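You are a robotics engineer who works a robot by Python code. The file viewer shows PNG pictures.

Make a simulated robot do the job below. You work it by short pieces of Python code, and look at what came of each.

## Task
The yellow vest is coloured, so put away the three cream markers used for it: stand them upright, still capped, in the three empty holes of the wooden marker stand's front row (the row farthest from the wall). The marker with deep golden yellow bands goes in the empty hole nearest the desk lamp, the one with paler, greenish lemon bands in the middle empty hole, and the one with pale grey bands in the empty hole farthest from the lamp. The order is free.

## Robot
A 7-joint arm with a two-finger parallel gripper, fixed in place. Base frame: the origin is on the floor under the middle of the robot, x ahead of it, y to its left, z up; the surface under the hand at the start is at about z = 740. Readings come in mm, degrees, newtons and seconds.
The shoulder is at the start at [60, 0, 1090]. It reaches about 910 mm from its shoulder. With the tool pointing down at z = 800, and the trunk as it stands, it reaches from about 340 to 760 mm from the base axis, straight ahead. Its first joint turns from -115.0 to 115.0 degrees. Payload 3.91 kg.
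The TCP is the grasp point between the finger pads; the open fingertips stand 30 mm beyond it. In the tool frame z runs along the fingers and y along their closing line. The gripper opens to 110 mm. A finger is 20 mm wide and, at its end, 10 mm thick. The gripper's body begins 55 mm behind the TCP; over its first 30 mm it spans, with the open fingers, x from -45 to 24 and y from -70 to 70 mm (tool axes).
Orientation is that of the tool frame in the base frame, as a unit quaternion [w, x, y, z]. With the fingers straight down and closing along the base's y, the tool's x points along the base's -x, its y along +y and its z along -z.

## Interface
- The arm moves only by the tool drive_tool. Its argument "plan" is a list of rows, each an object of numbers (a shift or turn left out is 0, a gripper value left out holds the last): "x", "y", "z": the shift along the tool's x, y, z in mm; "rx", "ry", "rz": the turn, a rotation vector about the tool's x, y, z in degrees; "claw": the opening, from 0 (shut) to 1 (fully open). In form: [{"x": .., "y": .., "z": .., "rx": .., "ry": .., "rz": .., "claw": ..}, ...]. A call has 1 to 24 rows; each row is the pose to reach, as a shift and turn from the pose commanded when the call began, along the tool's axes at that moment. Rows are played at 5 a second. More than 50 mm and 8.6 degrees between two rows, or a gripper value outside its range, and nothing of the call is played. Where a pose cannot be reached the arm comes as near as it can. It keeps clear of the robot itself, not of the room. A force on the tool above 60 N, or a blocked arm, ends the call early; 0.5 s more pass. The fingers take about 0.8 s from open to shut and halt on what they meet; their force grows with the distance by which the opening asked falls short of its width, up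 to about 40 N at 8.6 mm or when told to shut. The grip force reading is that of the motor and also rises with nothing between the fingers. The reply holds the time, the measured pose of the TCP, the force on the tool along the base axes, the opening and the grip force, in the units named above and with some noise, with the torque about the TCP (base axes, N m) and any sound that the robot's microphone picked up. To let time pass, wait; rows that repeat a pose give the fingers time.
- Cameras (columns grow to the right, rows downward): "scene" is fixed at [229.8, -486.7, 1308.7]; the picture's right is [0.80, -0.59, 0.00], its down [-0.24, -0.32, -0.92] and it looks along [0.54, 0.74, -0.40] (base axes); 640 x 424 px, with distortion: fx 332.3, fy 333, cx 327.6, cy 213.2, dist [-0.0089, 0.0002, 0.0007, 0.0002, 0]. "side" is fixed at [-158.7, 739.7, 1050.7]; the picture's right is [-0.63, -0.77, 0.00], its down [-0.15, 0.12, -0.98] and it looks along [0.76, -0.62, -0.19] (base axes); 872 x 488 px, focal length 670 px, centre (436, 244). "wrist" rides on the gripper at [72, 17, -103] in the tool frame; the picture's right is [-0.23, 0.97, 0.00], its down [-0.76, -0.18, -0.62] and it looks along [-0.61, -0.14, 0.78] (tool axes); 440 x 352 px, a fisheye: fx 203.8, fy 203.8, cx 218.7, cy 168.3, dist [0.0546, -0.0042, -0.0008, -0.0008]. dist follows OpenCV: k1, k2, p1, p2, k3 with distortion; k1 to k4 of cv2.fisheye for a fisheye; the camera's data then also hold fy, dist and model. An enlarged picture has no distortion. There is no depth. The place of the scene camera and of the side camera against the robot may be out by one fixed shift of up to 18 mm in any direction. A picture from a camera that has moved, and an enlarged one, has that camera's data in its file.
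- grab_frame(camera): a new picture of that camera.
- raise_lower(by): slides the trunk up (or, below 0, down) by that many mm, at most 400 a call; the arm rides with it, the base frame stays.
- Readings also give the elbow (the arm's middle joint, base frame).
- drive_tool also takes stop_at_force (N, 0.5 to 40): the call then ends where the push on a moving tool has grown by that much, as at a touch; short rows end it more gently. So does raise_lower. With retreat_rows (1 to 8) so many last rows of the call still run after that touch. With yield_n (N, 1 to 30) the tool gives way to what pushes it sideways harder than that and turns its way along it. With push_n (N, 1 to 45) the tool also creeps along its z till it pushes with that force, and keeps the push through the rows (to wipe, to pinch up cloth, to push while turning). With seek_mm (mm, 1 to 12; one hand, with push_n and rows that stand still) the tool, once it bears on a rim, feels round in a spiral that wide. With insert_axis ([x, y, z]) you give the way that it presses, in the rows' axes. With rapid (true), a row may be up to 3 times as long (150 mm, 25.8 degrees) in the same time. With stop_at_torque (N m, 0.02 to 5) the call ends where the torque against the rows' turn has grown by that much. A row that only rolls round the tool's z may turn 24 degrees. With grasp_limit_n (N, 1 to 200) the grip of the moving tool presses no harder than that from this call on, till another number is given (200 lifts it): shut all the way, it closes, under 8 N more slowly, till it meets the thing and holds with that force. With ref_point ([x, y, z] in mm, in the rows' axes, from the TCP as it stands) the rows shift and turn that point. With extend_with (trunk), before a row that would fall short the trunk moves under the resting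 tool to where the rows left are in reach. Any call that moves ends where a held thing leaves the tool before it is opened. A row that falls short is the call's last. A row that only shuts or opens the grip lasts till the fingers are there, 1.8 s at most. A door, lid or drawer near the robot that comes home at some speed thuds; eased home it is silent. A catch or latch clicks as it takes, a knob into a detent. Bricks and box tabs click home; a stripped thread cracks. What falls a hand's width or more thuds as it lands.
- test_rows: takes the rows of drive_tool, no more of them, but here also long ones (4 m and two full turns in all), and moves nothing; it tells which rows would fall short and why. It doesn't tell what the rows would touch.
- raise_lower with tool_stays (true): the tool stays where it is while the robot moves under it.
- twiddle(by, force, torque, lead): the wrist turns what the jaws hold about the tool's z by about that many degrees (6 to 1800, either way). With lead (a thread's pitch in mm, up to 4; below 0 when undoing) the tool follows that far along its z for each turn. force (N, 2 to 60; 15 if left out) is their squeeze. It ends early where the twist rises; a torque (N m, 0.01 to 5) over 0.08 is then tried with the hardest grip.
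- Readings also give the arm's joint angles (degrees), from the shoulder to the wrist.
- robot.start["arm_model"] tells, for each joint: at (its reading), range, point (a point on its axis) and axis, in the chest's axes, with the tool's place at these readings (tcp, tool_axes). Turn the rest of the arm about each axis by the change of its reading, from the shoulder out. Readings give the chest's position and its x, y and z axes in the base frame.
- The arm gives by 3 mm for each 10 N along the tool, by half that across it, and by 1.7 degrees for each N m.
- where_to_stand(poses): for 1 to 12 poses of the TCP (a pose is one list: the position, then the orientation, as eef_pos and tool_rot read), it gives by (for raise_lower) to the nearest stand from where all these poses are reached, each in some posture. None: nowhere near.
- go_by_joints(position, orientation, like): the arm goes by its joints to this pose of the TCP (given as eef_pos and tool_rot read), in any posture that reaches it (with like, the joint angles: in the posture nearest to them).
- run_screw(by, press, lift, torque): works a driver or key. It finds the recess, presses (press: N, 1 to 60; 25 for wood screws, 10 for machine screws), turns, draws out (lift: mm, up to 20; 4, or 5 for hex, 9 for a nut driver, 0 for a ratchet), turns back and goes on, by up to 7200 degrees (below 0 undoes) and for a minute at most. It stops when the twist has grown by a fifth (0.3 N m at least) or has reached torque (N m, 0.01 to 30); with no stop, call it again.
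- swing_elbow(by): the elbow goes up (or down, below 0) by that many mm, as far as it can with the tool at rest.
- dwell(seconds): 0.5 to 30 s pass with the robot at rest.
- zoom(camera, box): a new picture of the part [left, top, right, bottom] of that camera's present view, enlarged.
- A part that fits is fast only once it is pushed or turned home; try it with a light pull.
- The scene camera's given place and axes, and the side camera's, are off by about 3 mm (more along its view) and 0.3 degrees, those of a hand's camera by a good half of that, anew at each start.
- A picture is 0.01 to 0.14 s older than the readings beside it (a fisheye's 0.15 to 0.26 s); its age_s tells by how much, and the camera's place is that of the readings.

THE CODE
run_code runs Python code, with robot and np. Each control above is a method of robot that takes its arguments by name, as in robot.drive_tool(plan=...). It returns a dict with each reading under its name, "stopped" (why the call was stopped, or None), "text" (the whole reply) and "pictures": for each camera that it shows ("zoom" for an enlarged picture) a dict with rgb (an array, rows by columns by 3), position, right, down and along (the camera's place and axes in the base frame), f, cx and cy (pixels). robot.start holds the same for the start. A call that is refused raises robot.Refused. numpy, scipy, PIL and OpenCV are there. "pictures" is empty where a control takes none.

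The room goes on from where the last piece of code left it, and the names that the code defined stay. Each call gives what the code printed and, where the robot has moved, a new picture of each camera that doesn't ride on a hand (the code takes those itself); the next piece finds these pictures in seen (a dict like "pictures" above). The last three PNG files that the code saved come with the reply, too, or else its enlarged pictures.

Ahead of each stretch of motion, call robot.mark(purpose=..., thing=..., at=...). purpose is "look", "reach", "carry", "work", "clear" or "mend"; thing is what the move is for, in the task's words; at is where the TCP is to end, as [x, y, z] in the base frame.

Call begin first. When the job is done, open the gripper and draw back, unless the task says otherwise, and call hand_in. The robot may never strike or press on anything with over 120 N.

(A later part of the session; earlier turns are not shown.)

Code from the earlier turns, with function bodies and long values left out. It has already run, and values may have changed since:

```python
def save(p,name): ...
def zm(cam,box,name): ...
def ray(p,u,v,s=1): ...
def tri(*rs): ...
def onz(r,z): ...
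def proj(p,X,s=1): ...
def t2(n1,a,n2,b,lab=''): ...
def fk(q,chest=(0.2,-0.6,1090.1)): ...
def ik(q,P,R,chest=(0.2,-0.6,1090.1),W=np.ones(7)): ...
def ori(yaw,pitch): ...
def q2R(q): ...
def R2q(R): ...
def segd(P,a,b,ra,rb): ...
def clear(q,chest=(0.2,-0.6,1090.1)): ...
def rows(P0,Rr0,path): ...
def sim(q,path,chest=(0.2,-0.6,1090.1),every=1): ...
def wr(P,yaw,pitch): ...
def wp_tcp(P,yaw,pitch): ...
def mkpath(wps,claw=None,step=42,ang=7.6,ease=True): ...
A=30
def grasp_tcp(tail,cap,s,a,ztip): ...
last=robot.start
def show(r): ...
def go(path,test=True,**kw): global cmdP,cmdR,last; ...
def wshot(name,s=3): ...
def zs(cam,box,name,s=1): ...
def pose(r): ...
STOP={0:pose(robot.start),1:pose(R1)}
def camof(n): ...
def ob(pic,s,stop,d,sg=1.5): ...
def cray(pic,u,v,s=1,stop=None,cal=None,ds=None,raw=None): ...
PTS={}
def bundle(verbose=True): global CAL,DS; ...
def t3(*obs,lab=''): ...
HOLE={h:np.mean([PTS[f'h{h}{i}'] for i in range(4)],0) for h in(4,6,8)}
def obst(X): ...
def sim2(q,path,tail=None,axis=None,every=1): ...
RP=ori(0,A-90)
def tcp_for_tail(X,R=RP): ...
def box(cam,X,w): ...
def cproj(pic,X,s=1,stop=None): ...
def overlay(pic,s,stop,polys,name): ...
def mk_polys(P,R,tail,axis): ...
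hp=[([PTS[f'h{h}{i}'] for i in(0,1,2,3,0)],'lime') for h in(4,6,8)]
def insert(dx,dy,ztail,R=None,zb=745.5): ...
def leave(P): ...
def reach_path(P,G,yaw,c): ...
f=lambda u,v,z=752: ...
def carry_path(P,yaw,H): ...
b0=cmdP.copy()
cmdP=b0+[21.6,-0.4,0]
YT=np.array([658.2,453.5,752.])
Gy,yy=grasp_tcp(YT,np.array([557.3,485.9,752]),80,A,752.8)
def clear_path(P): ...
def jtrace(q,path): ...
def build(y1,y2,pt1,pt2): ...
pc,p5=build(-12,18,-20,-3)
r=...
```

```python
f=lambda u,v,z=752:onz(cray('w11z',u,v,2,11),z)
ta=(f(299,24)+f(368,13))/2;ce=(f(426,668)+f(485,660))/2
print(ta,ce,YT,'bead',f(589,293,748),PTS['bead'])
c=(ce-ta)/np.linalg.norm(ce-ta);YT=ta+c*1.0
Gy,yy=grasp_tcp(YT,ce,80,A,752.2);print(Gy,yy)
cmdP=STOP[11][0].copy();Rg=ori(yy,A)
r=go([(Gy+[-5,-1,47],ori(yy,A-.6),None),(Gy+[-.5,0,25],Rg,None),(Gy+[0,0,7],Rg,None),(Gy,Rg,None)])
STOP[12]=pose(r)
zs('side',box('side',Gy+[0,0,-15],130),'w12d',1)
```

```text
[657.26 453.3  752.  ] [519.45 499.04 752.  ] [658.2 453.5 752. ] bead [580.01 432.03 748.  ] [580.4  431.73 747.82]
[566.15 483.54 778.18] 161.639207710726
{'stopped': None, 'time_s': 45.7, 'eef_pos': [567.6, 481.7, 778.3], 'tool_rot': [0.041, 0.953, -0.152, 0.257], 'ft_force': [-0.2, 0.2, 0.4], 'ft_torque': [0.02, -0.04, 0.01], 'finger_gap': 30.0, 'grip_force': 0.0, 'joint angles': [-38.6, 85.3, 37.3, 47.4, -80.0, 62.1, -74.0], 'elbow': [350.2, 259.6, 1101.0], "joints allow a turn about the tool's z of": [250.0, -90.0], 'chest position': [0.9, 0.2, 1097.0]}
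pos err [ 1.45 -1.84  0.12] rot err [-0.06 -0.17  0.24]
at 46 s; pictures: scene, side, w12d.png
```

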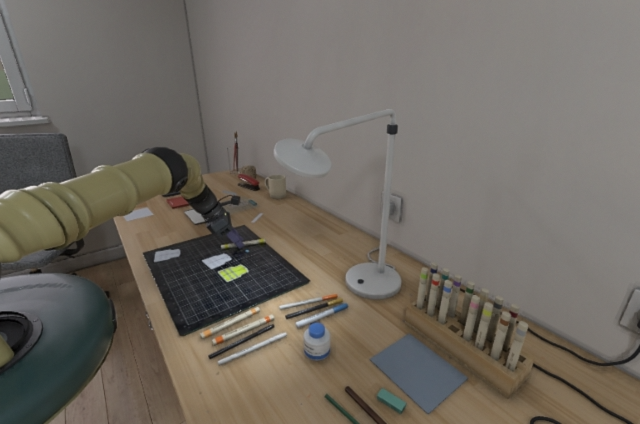

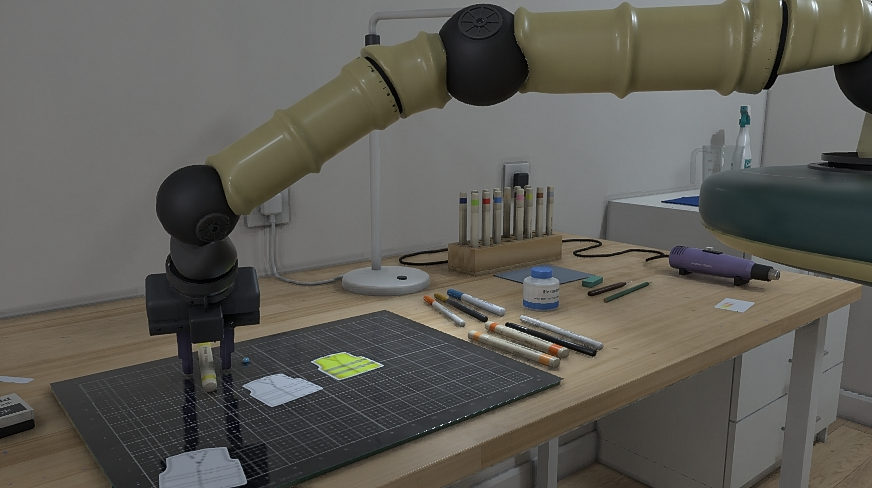

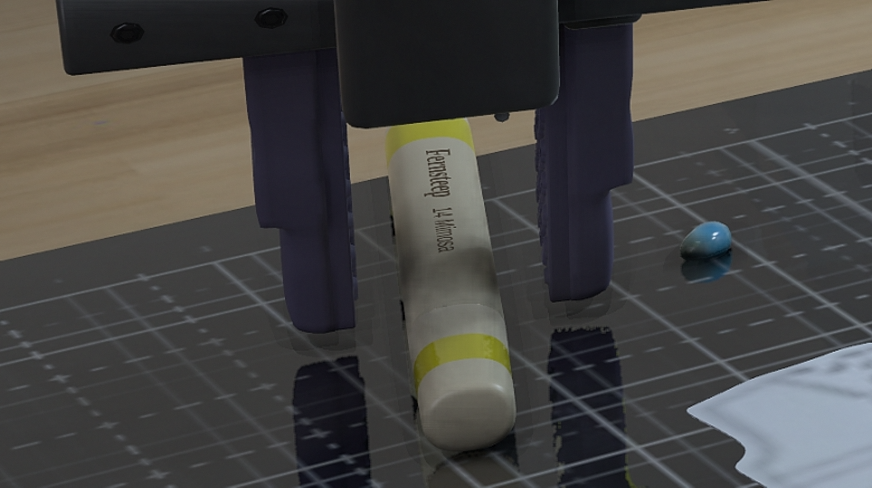

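```python
Pn=cmdP+[0,0.4,-0.9]
r=go([(Pn,Rg,.22),(Pn,Rg,0)],grasp_limit_n=25)
STOP[13]=P,R=pose(r)
zs('wrist',[140,20,320,220],'w13z',2)
tail=R.T@(YT-P);print(tail);tail[1]=-0.6;tail+=np.array([.4,0,-.5]);axis=R.T@np.array([np.cos(np.radians(yy)),np.sin(np.radians(yy)),0]);axis[1]=0
H=HOLE[4];cmdP=P.copy()
p6=[(P+[0,0,9],Rg,None)]+mkpath([wp_tcp(P+[0,0,9],yy,A),wp_tcp(P+[-6,-5,55],yy-3,A-1),[425,420,1050,yy-24,21],[390,235,1090,yy-70,9],[380,20,1112,24,-9],[405,-130,1108,-6,-33],wp_tcp(tcp_for_tail(H+[-90,0,50]),0,A-86),wp_tcp(tcp_for_tail(H+[-22,0,22]),0,A-90)],step=47,ang=8.3)
q=sim2(np.array(last['joint angles']),p6,tail,axis)
```

```text
{'stopped': None, 'time_s': 46.9, 'eef_pos': [567.0, 482.7, 777.0], 'tool_rot': [0.041, 0.953, -0.151, 0.258], 'ft_force': [0.6, 0.0, 1.2], 'ft_torque': [0.0, 0.0, 0.0], 'finger_gap': 14.5, 'grip_force': 21.4, 'joint angles': [-38.8, 85.5, 37.3, 47.1, -79.9, 62.1, -74.1], 'elbow': [349.2, 263.4, 1099.8], "joints allow a turn about the tool's z of": [250.0, -90.0], 'chest position': [0.9, 0.1, 1097.0]}
pos err [ 0.85 -1.24 -0.28] rot err [-0.11 -0.28  0.35]
[68.49  0.04 68.97]
0 [567. 483. 786.] [-38.  84.  38.  48. -79.  63. -74.] e0.00 lamp 168 obst 4 cam 129 tail [656. 454. 761.]
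1 [565. 481. 811.] [-38.  81.  38.  50. -78.  65. -74.] e0.00 lamp 163 obst 28 cam 154 tail [653. 450. 785.]
2 [548. 463. 844.] [-35.  75.  40.  59. -75.  67. -67.] e0.00 lamp 147 obst 58 cam 186 tail [632. 424. 815.]
3 [521. 428. 851.] [-31.  70.  40.  71. -73.  67. -57.] e0.00 lamp 123 obst 61 cam 193 tail [599. 381. 818.]
4 [494. 392. 856.] [-27.  66.  41.  82. -71.  65. -47.] e0.00 lamp 107 obst 62 cam 196 tail [565. 337. 819.]
5 [470. 356. 861.] [-23.  62.  41.  91. -69.  62. -38.] e0.00 lamp 99 obst 64 cam 201 tail [532. 294. 821.]
6 [450. 323. 867.] [-20.  59.  42.  99. -67.  60. -30.] e0.00 lamp 98 obst 66 cam 206 tail [503. 254. 823.]
7 [433. 292. 873.] [-16.  56.  42. 106. -65.  56. -23.] e0.00 lamp 101 obst 69 cam 210 tail [474. 218. 826.]
8 [417. 264. 878.] [-12.  53.  42. 112. -63.  53. -16.] e0.00 lamp 100 obst 71 cam 213 tail [448. 186. 828.]
9 [405. 237. 883.] [ -9.  50.  42. 117. -61.  49. -10.] e0.00 lamp 98 obst 73 cam 216 tail [424. 158. 830.]
10 [395. 214. 886.] [ -6.  48.  42. 121. -60.  45.  -4.] e0.00 lamp 95 obst 74 cam 218 tail [403. 134. 831.]
11 [388. 193. 889.] [ -2.  45.  41. 125. -59.  41.   1.] e0.00 lamp 92 obst 74 cam 219 tail [386. 115. 831.]
12 [383. 174. 892.] [  0.  43.  40. 128. -59.  37.   6.] e0.00 lamp 89 obst 74 cam 220 tail [371. 100. 831.]
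13 [381. 157. 895.] [  3.  41.  39. 130. -58.  33.  11.] e0.00 lamp 86 obst 75 cam 221 tail [359.  86. 832.]
14 [380. 140. 897.] [  5.  39.  38. 133. -58.  29.  16.] e0.00 lamp 84 obst 75 cam 222 tail [349.  75. 832.]
15 [381. 124. 900.] [  7.  37.  36. 134. -57.  26.  21.] e0.00 lamp 82 obst 76 cam 222 tail [343.  65. 833.]
16 [384. 106. 903.] [  9.  36.  33. 136. -57.  22.  25.] e0.00 lamp 75 obst 76 cam 223 tail [339.  55. 833.]
17 [389.  87. 905.] [ 10.  34.  30. 138. -58.  17.  30.] e0.00 lamp 69 obst 76 cam 222 tail [340.  44. 833.]
18 [396.  65. 907.] [ 11.  32.  25. 139. -59.  13.  35.] e0.00 lamp 63 obst 76 cam 221 tail [345.  31. 833.]
19 [406.  40. 909.] [ 11.  31.  19. 139. -61.   7.  40.] e0.00 lamp 61 obst 74 cam 219 tail [354.  14. 831.]
20 [420.  11. 911.] [  7.  30.   8. 139. -63.   0.  44.] e0.00 lamp 62 obst 73 cam 216 tail [369.  -6. 830.]
21 [436. -19. 914.] [  3.  30.  -3. 139. -61.  -6.  45.] e0.00 lamp 64 obst 73 cam 212 tail [389. -29. 830.]
22 [456. -52. 918.] [  1.  31. -10. 137. -56. -12.  44.] e0.00 lamp 70 obst 73 cam 209 tail [414. -56. 830.]
23 [478. -90. 924.] [  1.  32. -16. 135. -52. -17.  42.] e0.00 lamp 79 obst 76 cam 205 tail [444. -89. 833.]
24 [ 503. -127.  932.] [  3.  34. -20. 132. -49. -22.  40.] e0.00 lamp 91 obst 81 cam 196 tail [ 478. -125.  838.]
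25 [ 535. -158.  941.] [  5.  36. -22. 128. -48. -28.  38.] e0.00 lamp 106 obst 87 cam 188 tail [ 521. -158.  844.]
26 [ 573. -182.  944.] [  8.  41. -22. 122. -47. -36.  35.] e0.00 lamp 115 obst 89 cam 177 tail [ 571. -183.  846.]
27 [ 615. -199.  942.] [ 10.  46. -22. 116. -45. -43.  34.] e0.00 lamp 109 obst 88 cam 166 tail [ 625. -200.  845.]
28 [ 659. -205.  933.] [ 10.  51. -21. 108. -42. -46.  33.] e0.00 lamp 92 obst 77 cam 148 tail [ 679. -205.  838.]
29 [ 701. -205.  917.] [ 10.  56. -20. 100. -39. -45.  34.] e0.00 lamp 71 obst 34 cam 125 tail [ 725. -205.  822.]
30 [ 720. -205.  908.] [ 10.  59. -19.  95. -38. -44.  35.] e0.00 lamp 63 obst 14 cam 115 tail [ 745. -205.  814.]
at 47 s; pictures: scene, side, w13z.png
```

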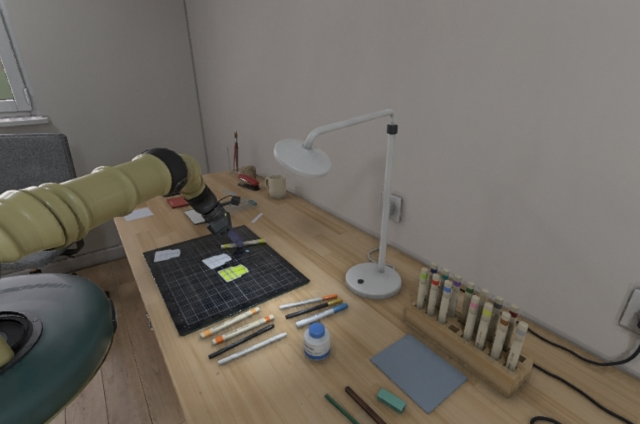

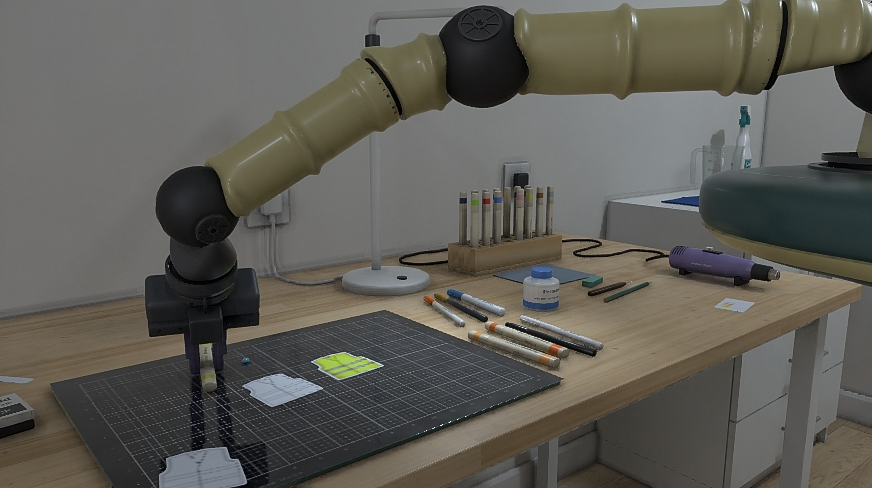

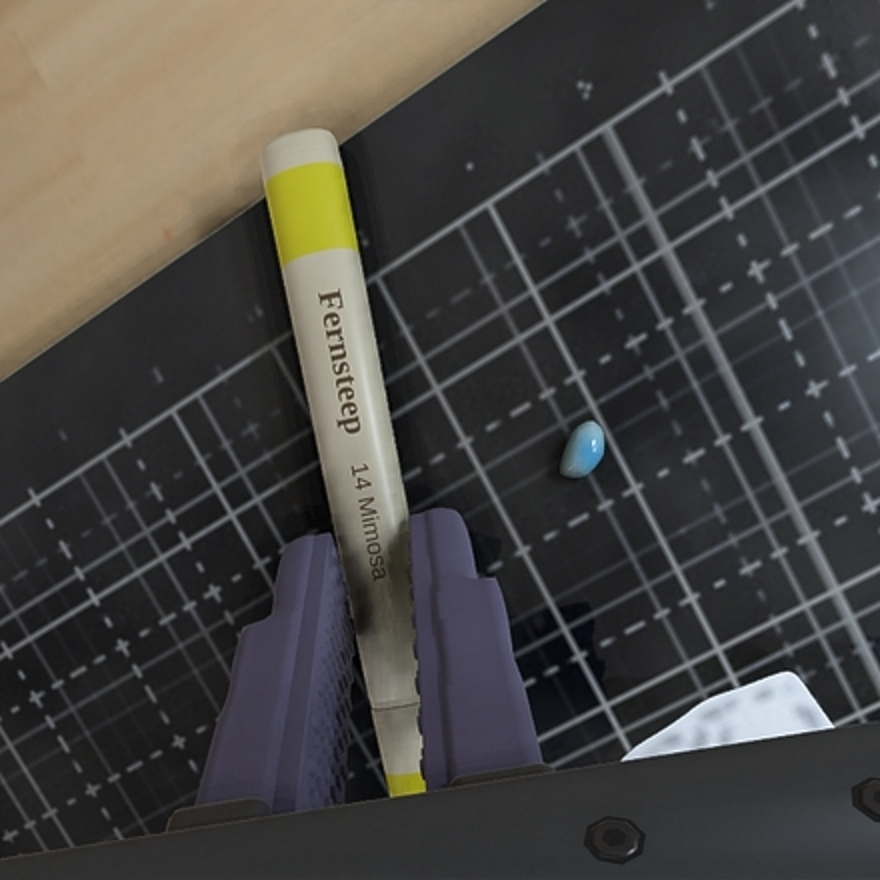

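```python
qe=sim2(q,[(tcp_for_tail(H+[0,0,5]),RP,None),(tcp_for_tail(H+[0,0,-45]),RP,None)],tail,axis)
assert clear(qe,(0.6,0.3,1097))>25
robot.mark(purpose='carry',thing='marker with deep golden yellow bands',at=tcp_for_tail([H[0],H[1],747]).round().tolist())
r=go(p6[:7])
if r and not r['stopped'] and r['finger_gap']>12:
    r=go(p6[7:])
    STOP[14]=P,R=pose(r);print(P+R@tail,clear(np.array(r['joint angles']),r['chest position']))
    zs('wrist',[140,0,320,200],'w14z',2)
    zs('scene',box('scene',H+[0,0,65],160),'w14s',2)
    zs('side',box('side',H+[0,0,70],200),'w14d',1)
    overlay('w14z',2,14,hp+mk_polys(P,R,tail,axis),'o1.png');overlay('w14s',2,14,hp+mk_polys(P,R,tail,axis),'o2.png');overlay('w14d',2,14,hp+mk_polys(P,R,tail,axis),'o3.png')
```

```text
0 [ 742. -205.  891.] [ 10.  63. -18.  90. -38. -42.  36.] e0.00 lamp 53 obst 0 cam 98 tail [ 767. -205.  797.]
1 [ 742. -205.  841.] [ 10.  69. -18.  87. -34. -44.  33.] e0.00 lamp 41 obst -10 cam 48 tail [ 767. -205.  747.]
{'stopped': None, 'time_s': 48.8, 'eef_pos': [451.7, 320.6, 866.6], 'tool_rot': [0.068, 0.884, -0.44, 0.14], 'ft_force': [0.3, 0.8, -1.0], 'ft_torque': [-0.01, 0.01, 0.0], 'finger_gap': 14.5, 'grip_force': 21.2, 'joint angles': [-19.0, 59.6, 42.4, 99.5, -68.4, 59.7, -29.0], 'elbow': [382.1, 135.8, 1267.9], "joints allow a turn about the tool's z of": [300.0, -140.0], 'chest position': [0.4, 0.1, 1096.1]}
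pos err [ 1.34 -2.72 -0.88] rot err [ 0.01 -0.21  0.4 ]
{'stopped': None, 'time_s': 54.0, 'eef_pos': [722.3, -206.3, 911.0], 'tool_rot': [0.501, 0.0, 0.865, 0.0], 'ft_force': [-0.3, -0.4, -0.2], 'ft_torque': [0.04, 0.01, 0.0], 'finger_gap': 14.5, 'grip_force': 21.7, 'joint angles': [9.4, 60.1, -20.7, 94.5, -38.4, -44.6, 36.0], 'elbow': [407.0, -68.9, 1260.2], "joints allow a turn about the tool's z of": [310.0, -260.0], 'chest position': [0.4, -0.3, 1096.6]}
pos err [ 2.59 -1.7   3.42] rot err [ 0.   -0.16  0.  ]
[ 747.42 -206.9   817.17] 58.740219211492445
at 54 s; pictures: scene, side, o1.png, o2.png, o3.png
```

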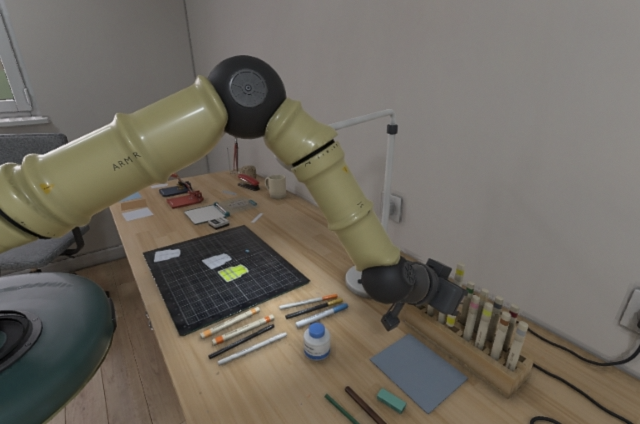

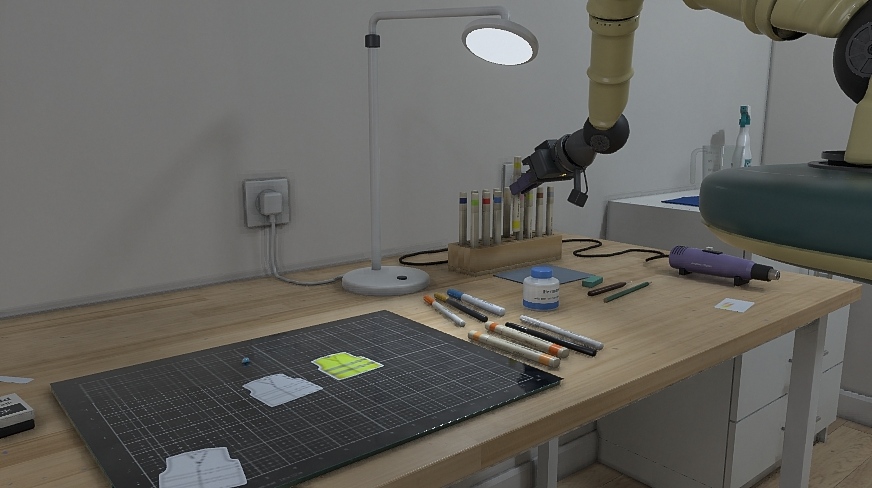

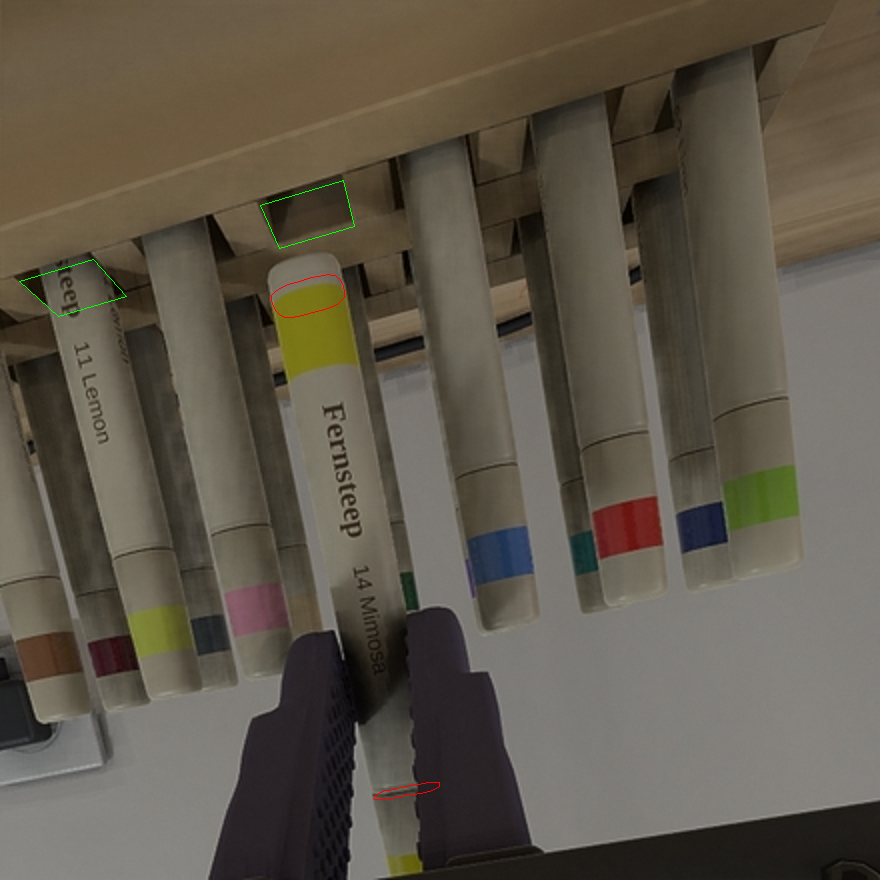

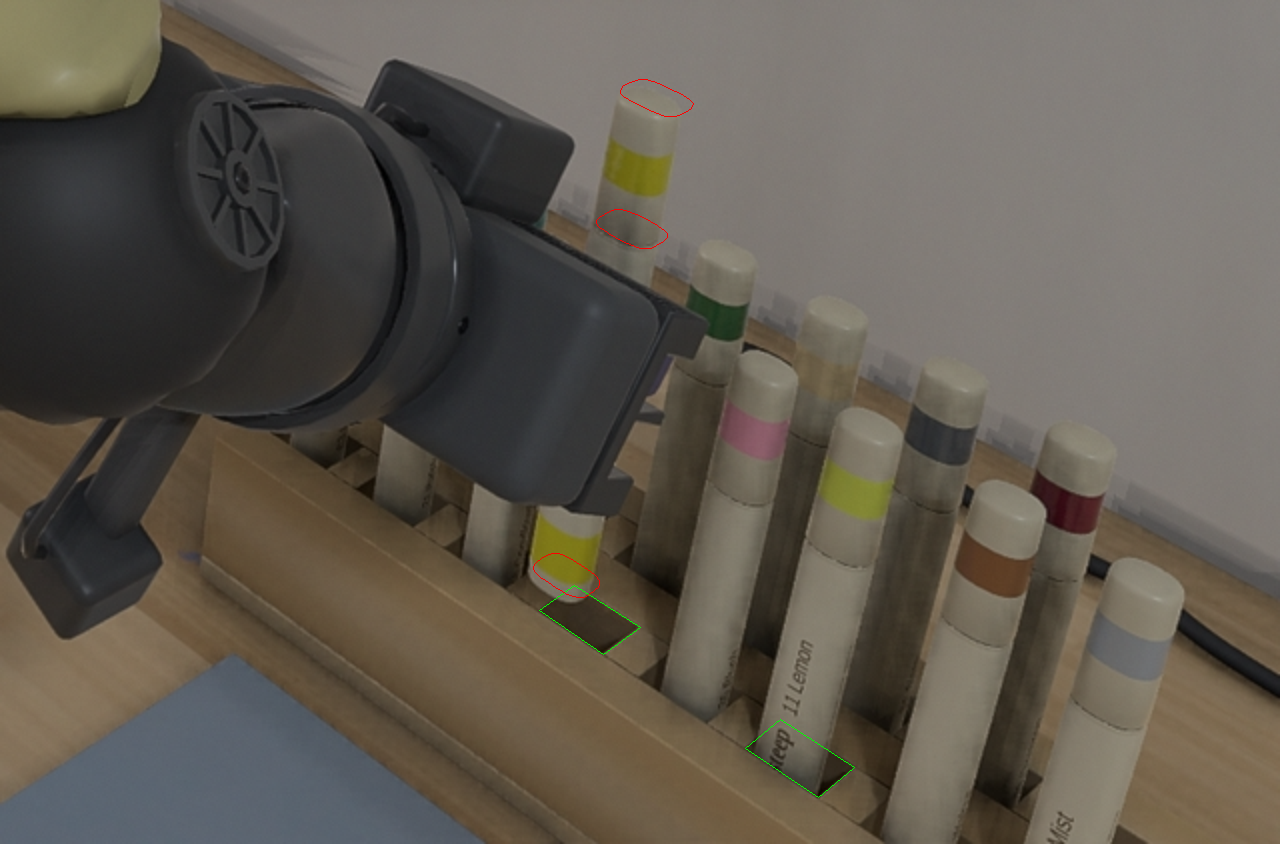

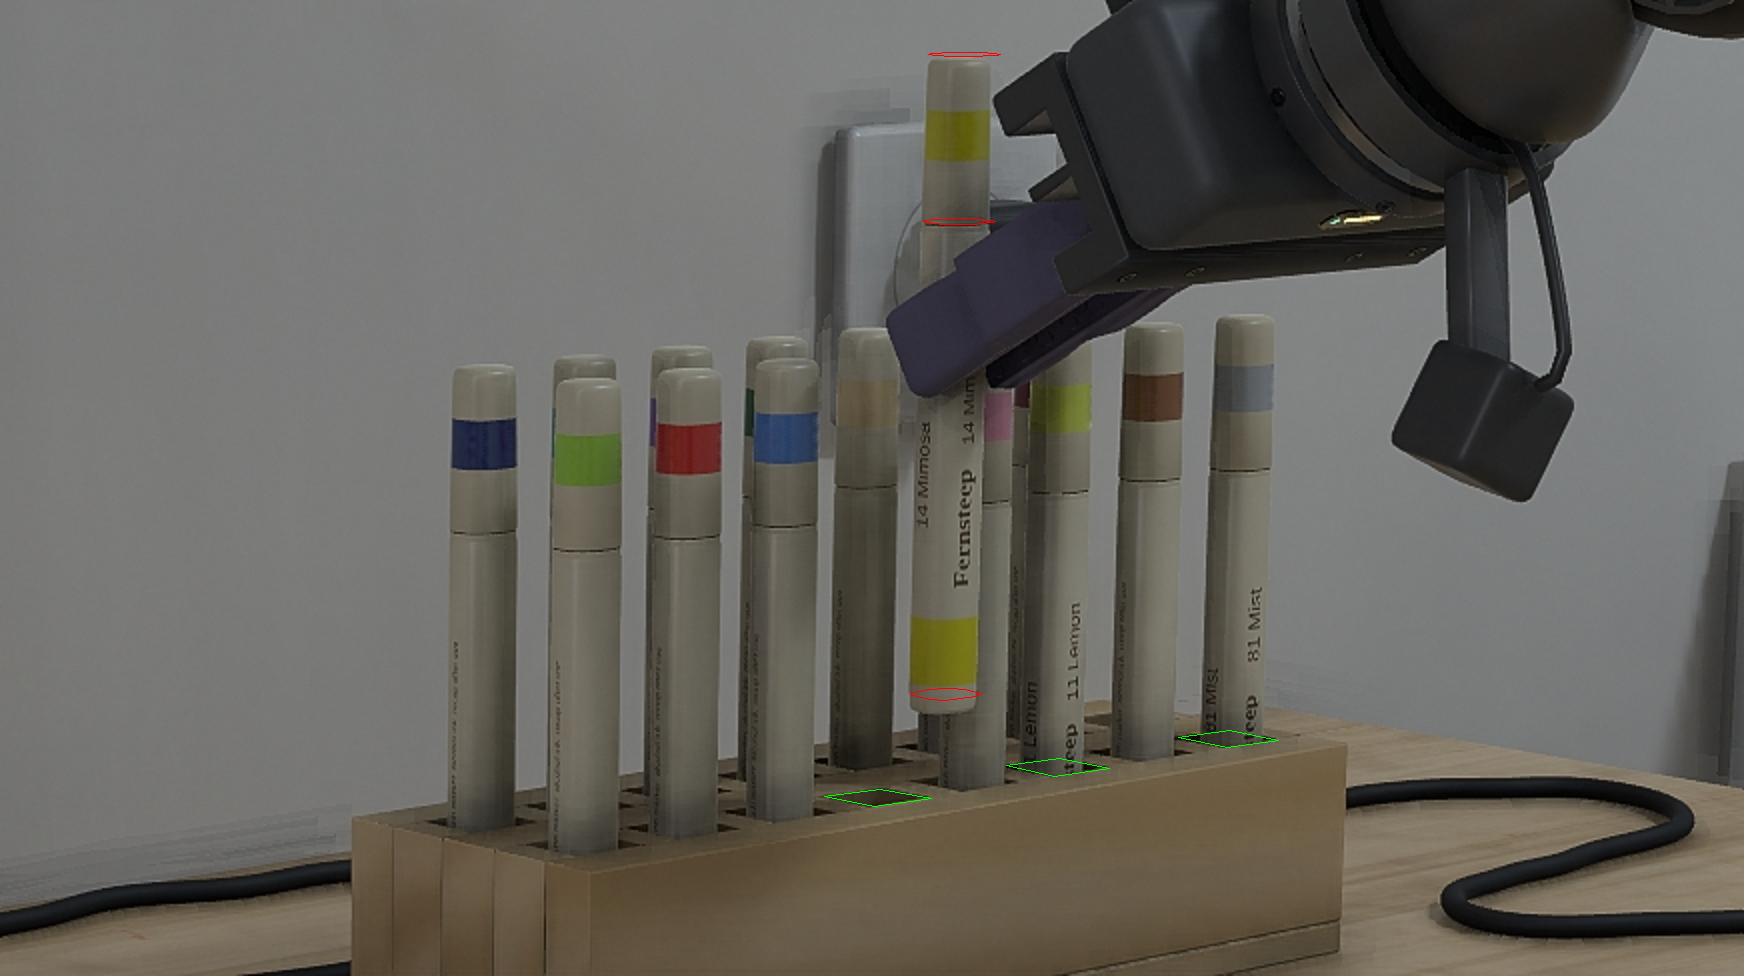

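```python
bt=t3(('w14s',561,580,2),('w14d',942,707,2),lab='tail')
tp=t3(('w14s',650,104,2),('w14d',959,60,2),lab='top')
bw=t3(('w14z',305,273,2,14),('w14d',942,704,2),lab='tail w+d')
d=tp-bt;print(np.linalg.norm(d),np.degrees(d[:2]/d[2]),H-bt)
q=np.array(last['joint angles']);ch=last['chest position']
for dz in(-20,-45,-70):
    q,e=ik(q,STOP[14][0]+[19,1,dz],RP,ch);print(q.round(),clear(q,ch),fk(q,ch)[2][3])
```

```text
tail [ 747.43 -205.6   815.45] [0.18 0.18]
top [ 746.18 -205.57  960.48] [0.51 0.51]
tail w+d [ 747.03 -206.22  814.99] [1.15 1.15]
145.03314900978998 [-0.49  0.01] [ 19.14   0.4  -23.76]
[  9.  64. -20.  89. -38. -43.  37.] 48.709906242551114 [ 417.09  -72.88 1237.2 ]
[  9.  67. -20.  88. -36. -44.  36.] 43.26488905566215 [ 424.1   -74.28 1217.02]
[ 10.  70. -20.  86. -34. -45.  34.] 35.81312789995721 [ 430.03  -75.88 1196.1 ]
at 54 s; pictures: none, as the robot has not moved
```

```python
cmdP=STOP[14][0].copy();b0=cmdP.copy()
r=insert(18.9,0.6,814.8,zb=744.5)
STOP[15]=pose(r);print('tail',STOP[15][0]+STOP[15][1]@tail)
zs('wrist',[140,20,320,220],'w15z',2)
zs('side',box('side',H+[0,0,50],200),'w15d',1)
```

```text
{'stopped': "stopped in row 8: the force on the tool changed by as much as was asked; the commanded pose now lies on the row's line, as far along as the tool got", 'time_s': 57.9, 'eef_pos': [742.1, -203.4, 843.8], 'tool_rot': [0.501, 0.0, 0.865, 0.001], 'ft_force': [0.3, 0.2, 2.1], 'ft_torque': [0.0, -0.03, -0.01], 'finger_gap': 14.5, 'grip_force': 21.2, 'joint angles': [9.3, 69.8, -20.3, 86.4, -34.2, -45.2, 34.9], 'elbow': [429.6, -73.7, 1198.0], "joints allow a turn about the tool's z of": [310.0, -220.0], 'chest position': [0.3, -0.2, 1095.8], 'stopped in row 8': "the force on the tool changed by as much as was asked; the commanded pose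 now lies on the row's line, as far along as the tool got"}
time_s: 57.9
eef_pos: [742.1, -203.4, 843.8]
tool_rot: [0.501, 0.0, 0.865, 0.001]
ft_force: [0.3, 0.2, 2.1]
ft_torque: [0.0, -0.03, -0.01]
finger_gap: 14.5
grip_force: 21.2
joint angles: [9.3, 69.8, -20.3, 86.4, -34.2, -45.2, 34.9]
elbow: [429.6, -73.7, 1198.0]
joints allow a turn about the tool's z of: [310.0, -220.0]
trunk travel left (down, up): [-682.0, 308.0]
chest position: [0.3, -0.2, 1095.8]
chest axes: [[1.0, 0.0002, -0.0001], [-0.0002, 1.0, 0.0], [0.0001, 0.0, 1.0]]
stopped in row 8: the force on the tool changed by as much as was asked; the commanded pose now lies on the row's line, as far along as the tool got
tail [ 767.22 -203.81  749.97]
at 58 s; pictures: scene, side, w15z.png, w15d.png
```

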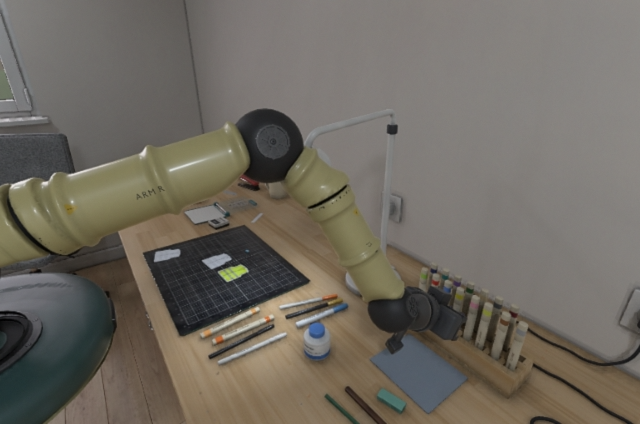

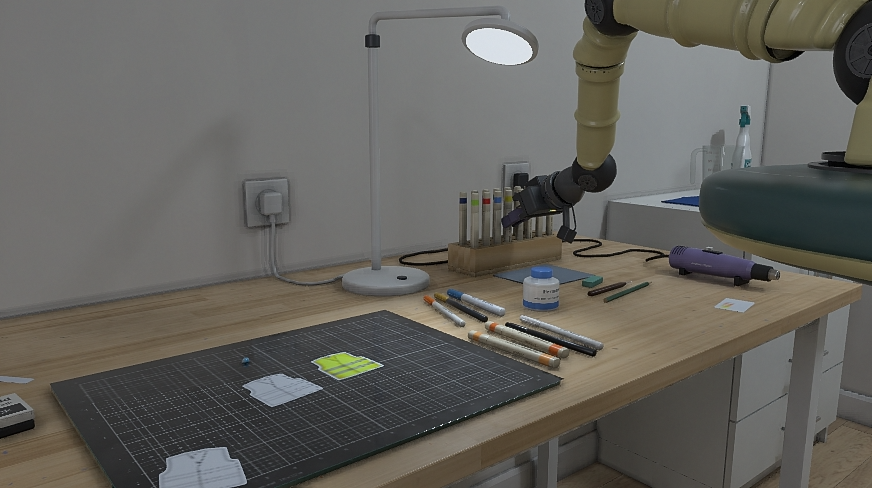

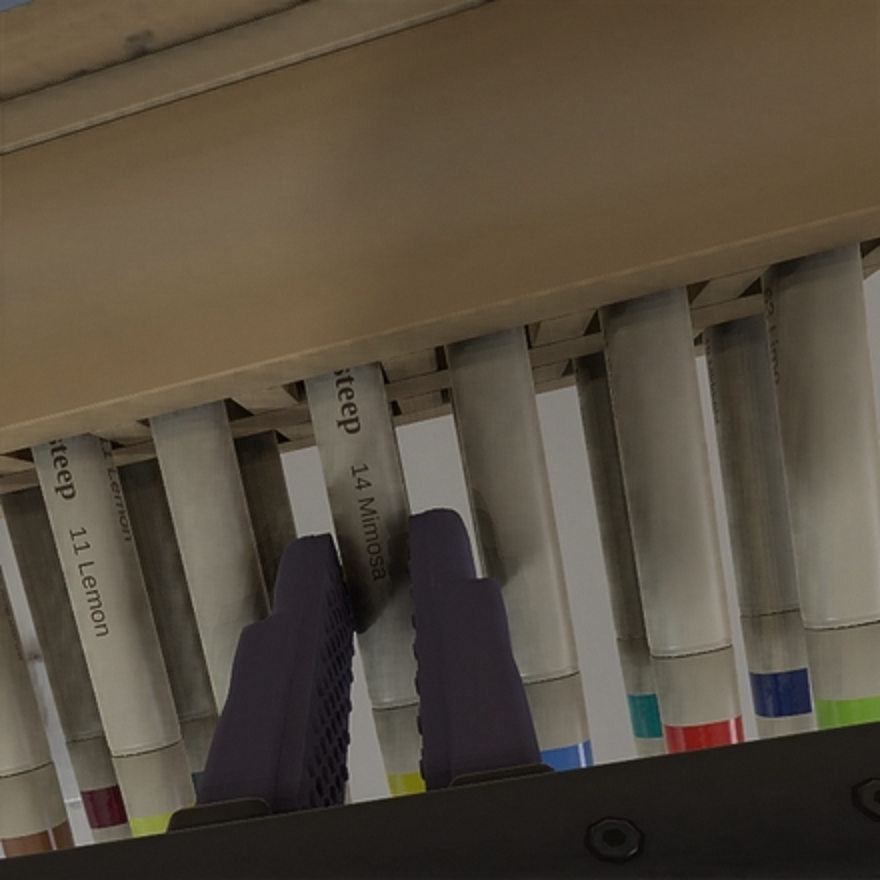

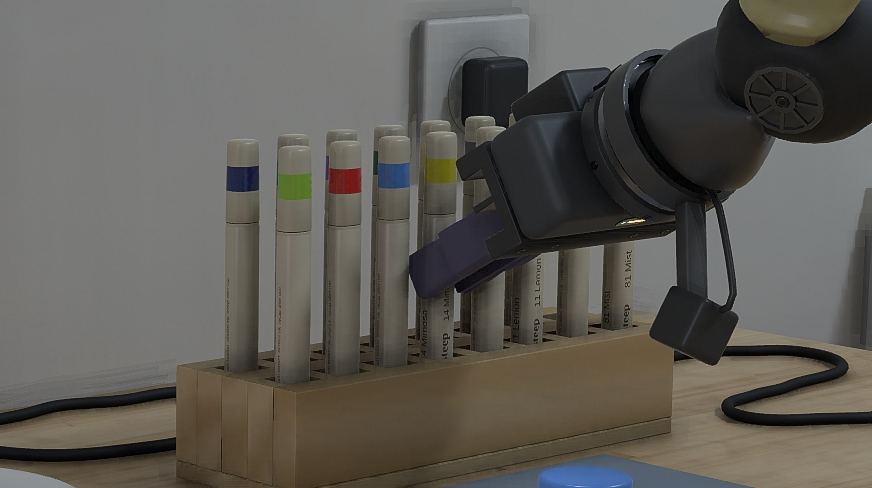

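```python
cmdP=STOP[15][0].copy();P=cmdP.copy()
pe=[(P,RP,.173),(P+[-7,0,3],RP,None),(P+[-25,0,12],RP,None),(P+[-55,-2,28],RP,None),(P+[-88,-10,50],RP,.45),(P+[-118,-22,72],RP,.8),(P+[-138,-31,88],RP,1),(P+[-145,-35,94],RP,1)]
sim2(np.array(last['joint angles']),pe,every=2)
robot.mark(purpose='clear',thing='marker with deep golden yellow bands',at=pe[-1][0].round().tolist())
r=go(pe)
zs('side',[420,160,600,300],'end1')
zs('wrist',[90,20,350,220],'end2',2)
zs('scene',[180,210,370,380],'end3')
```

```text
0 [ 742. -203.  844.] [  9.  69. -20.  87. -34. -45.  35.] e0.00 lamp 35 obst 0 cam 51 tail [ 768. -203.  829.]
2 [ 717. -203.  856.] [  9.  66. -21.  94. -34. -48.  33.] e0.00 lamp 44 obst 16 cam 63 tail [ 743. -203.  841.]
4 [ 654. -213.  894.] [ 10.  58. -23. 108. -36. -55.  30.] e0.00 lamp 77 obst 79 cam 101 tail [ 680. -213.  879.]
6 [ 604. -234.  932.] [ 13.  51. -26. 116. -42. -59.  29.] e0.00 lamp 121 obst 131 cam 139 tail [ 630. -234.  917.]
7 [ 597. -238.  938.] [ 13.  50. -26. 117. -43. -60.  29.] e0.00 lamp 128 obst 139 cam 145 tail [ 623. -238.  923.]
{'stopped': None, 'time_s': 59.9, 'eef_pos': [594.6, -239.1, 936.9], 'tool_rot': [0.498, -0.001, 0.867, 0.0], 'ft_force': [0.4, 0.9, 0.9], 'ft_torque': [0.02, 0.04, 0.01], 'finger_gap': 109.8, 'grip_force': 0.0, 'joint angles': [13.8, 51.2, -26.3, 117.0, -43.1, -60.0, 28.8], 'elbow': [371.2, -91.8, 1317.1], "joints allow a turn about the tool's z of": [320.0, -270.0], 'chest position': [0.3, -0.3, 1096.5]}
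pos err [-2.5 -0.7 -0.9] rot err [-0.06  0.25  0.1 ]
at 60 s; pictures: scene, side, end1.png, end2.png, end3.png
```

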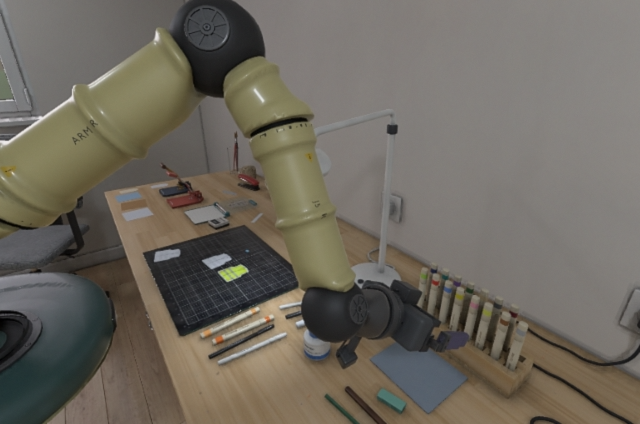

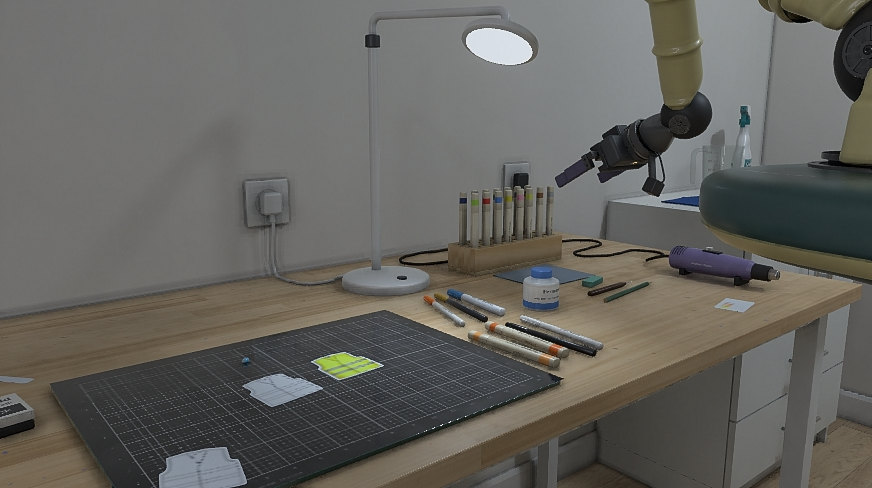

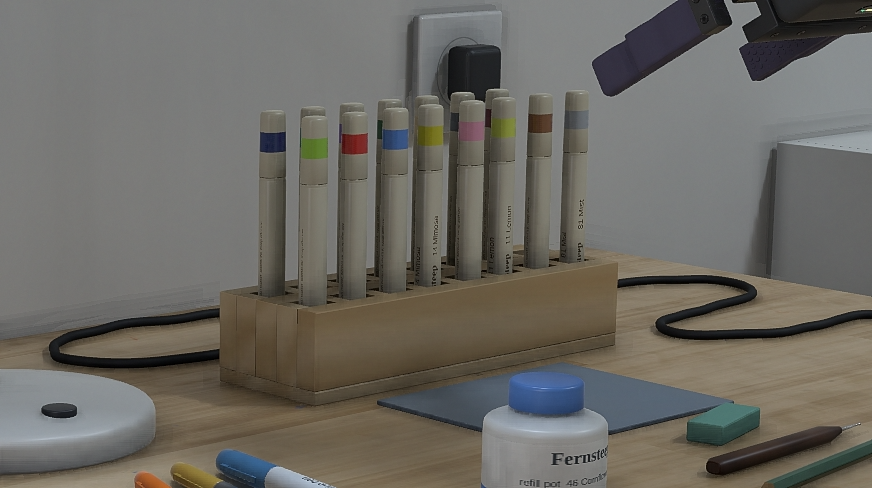

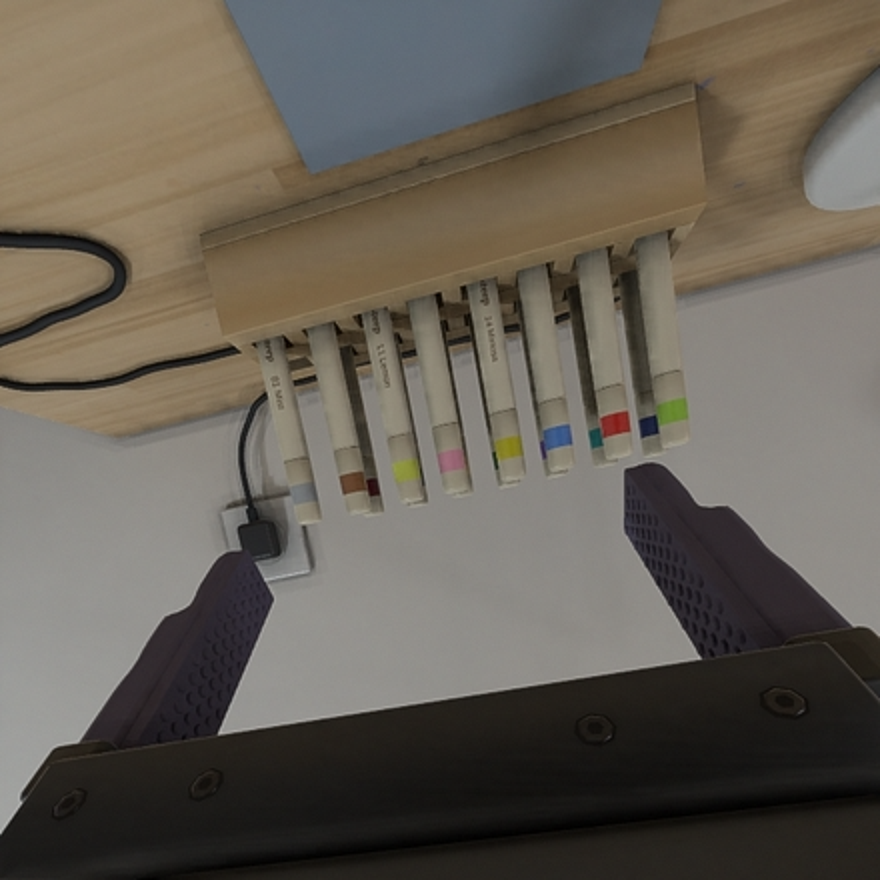

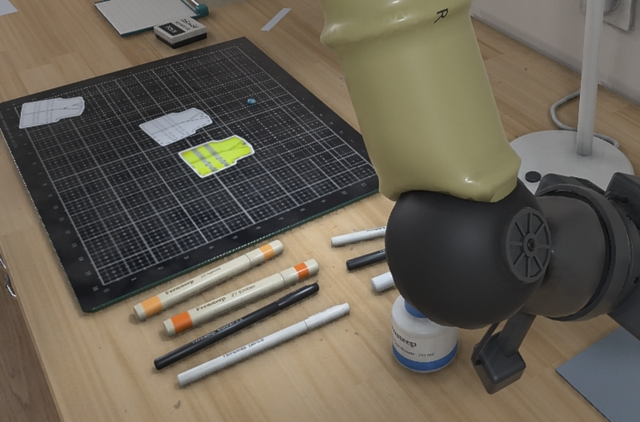

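Request:
hand_in()

```text
Handed in.
```

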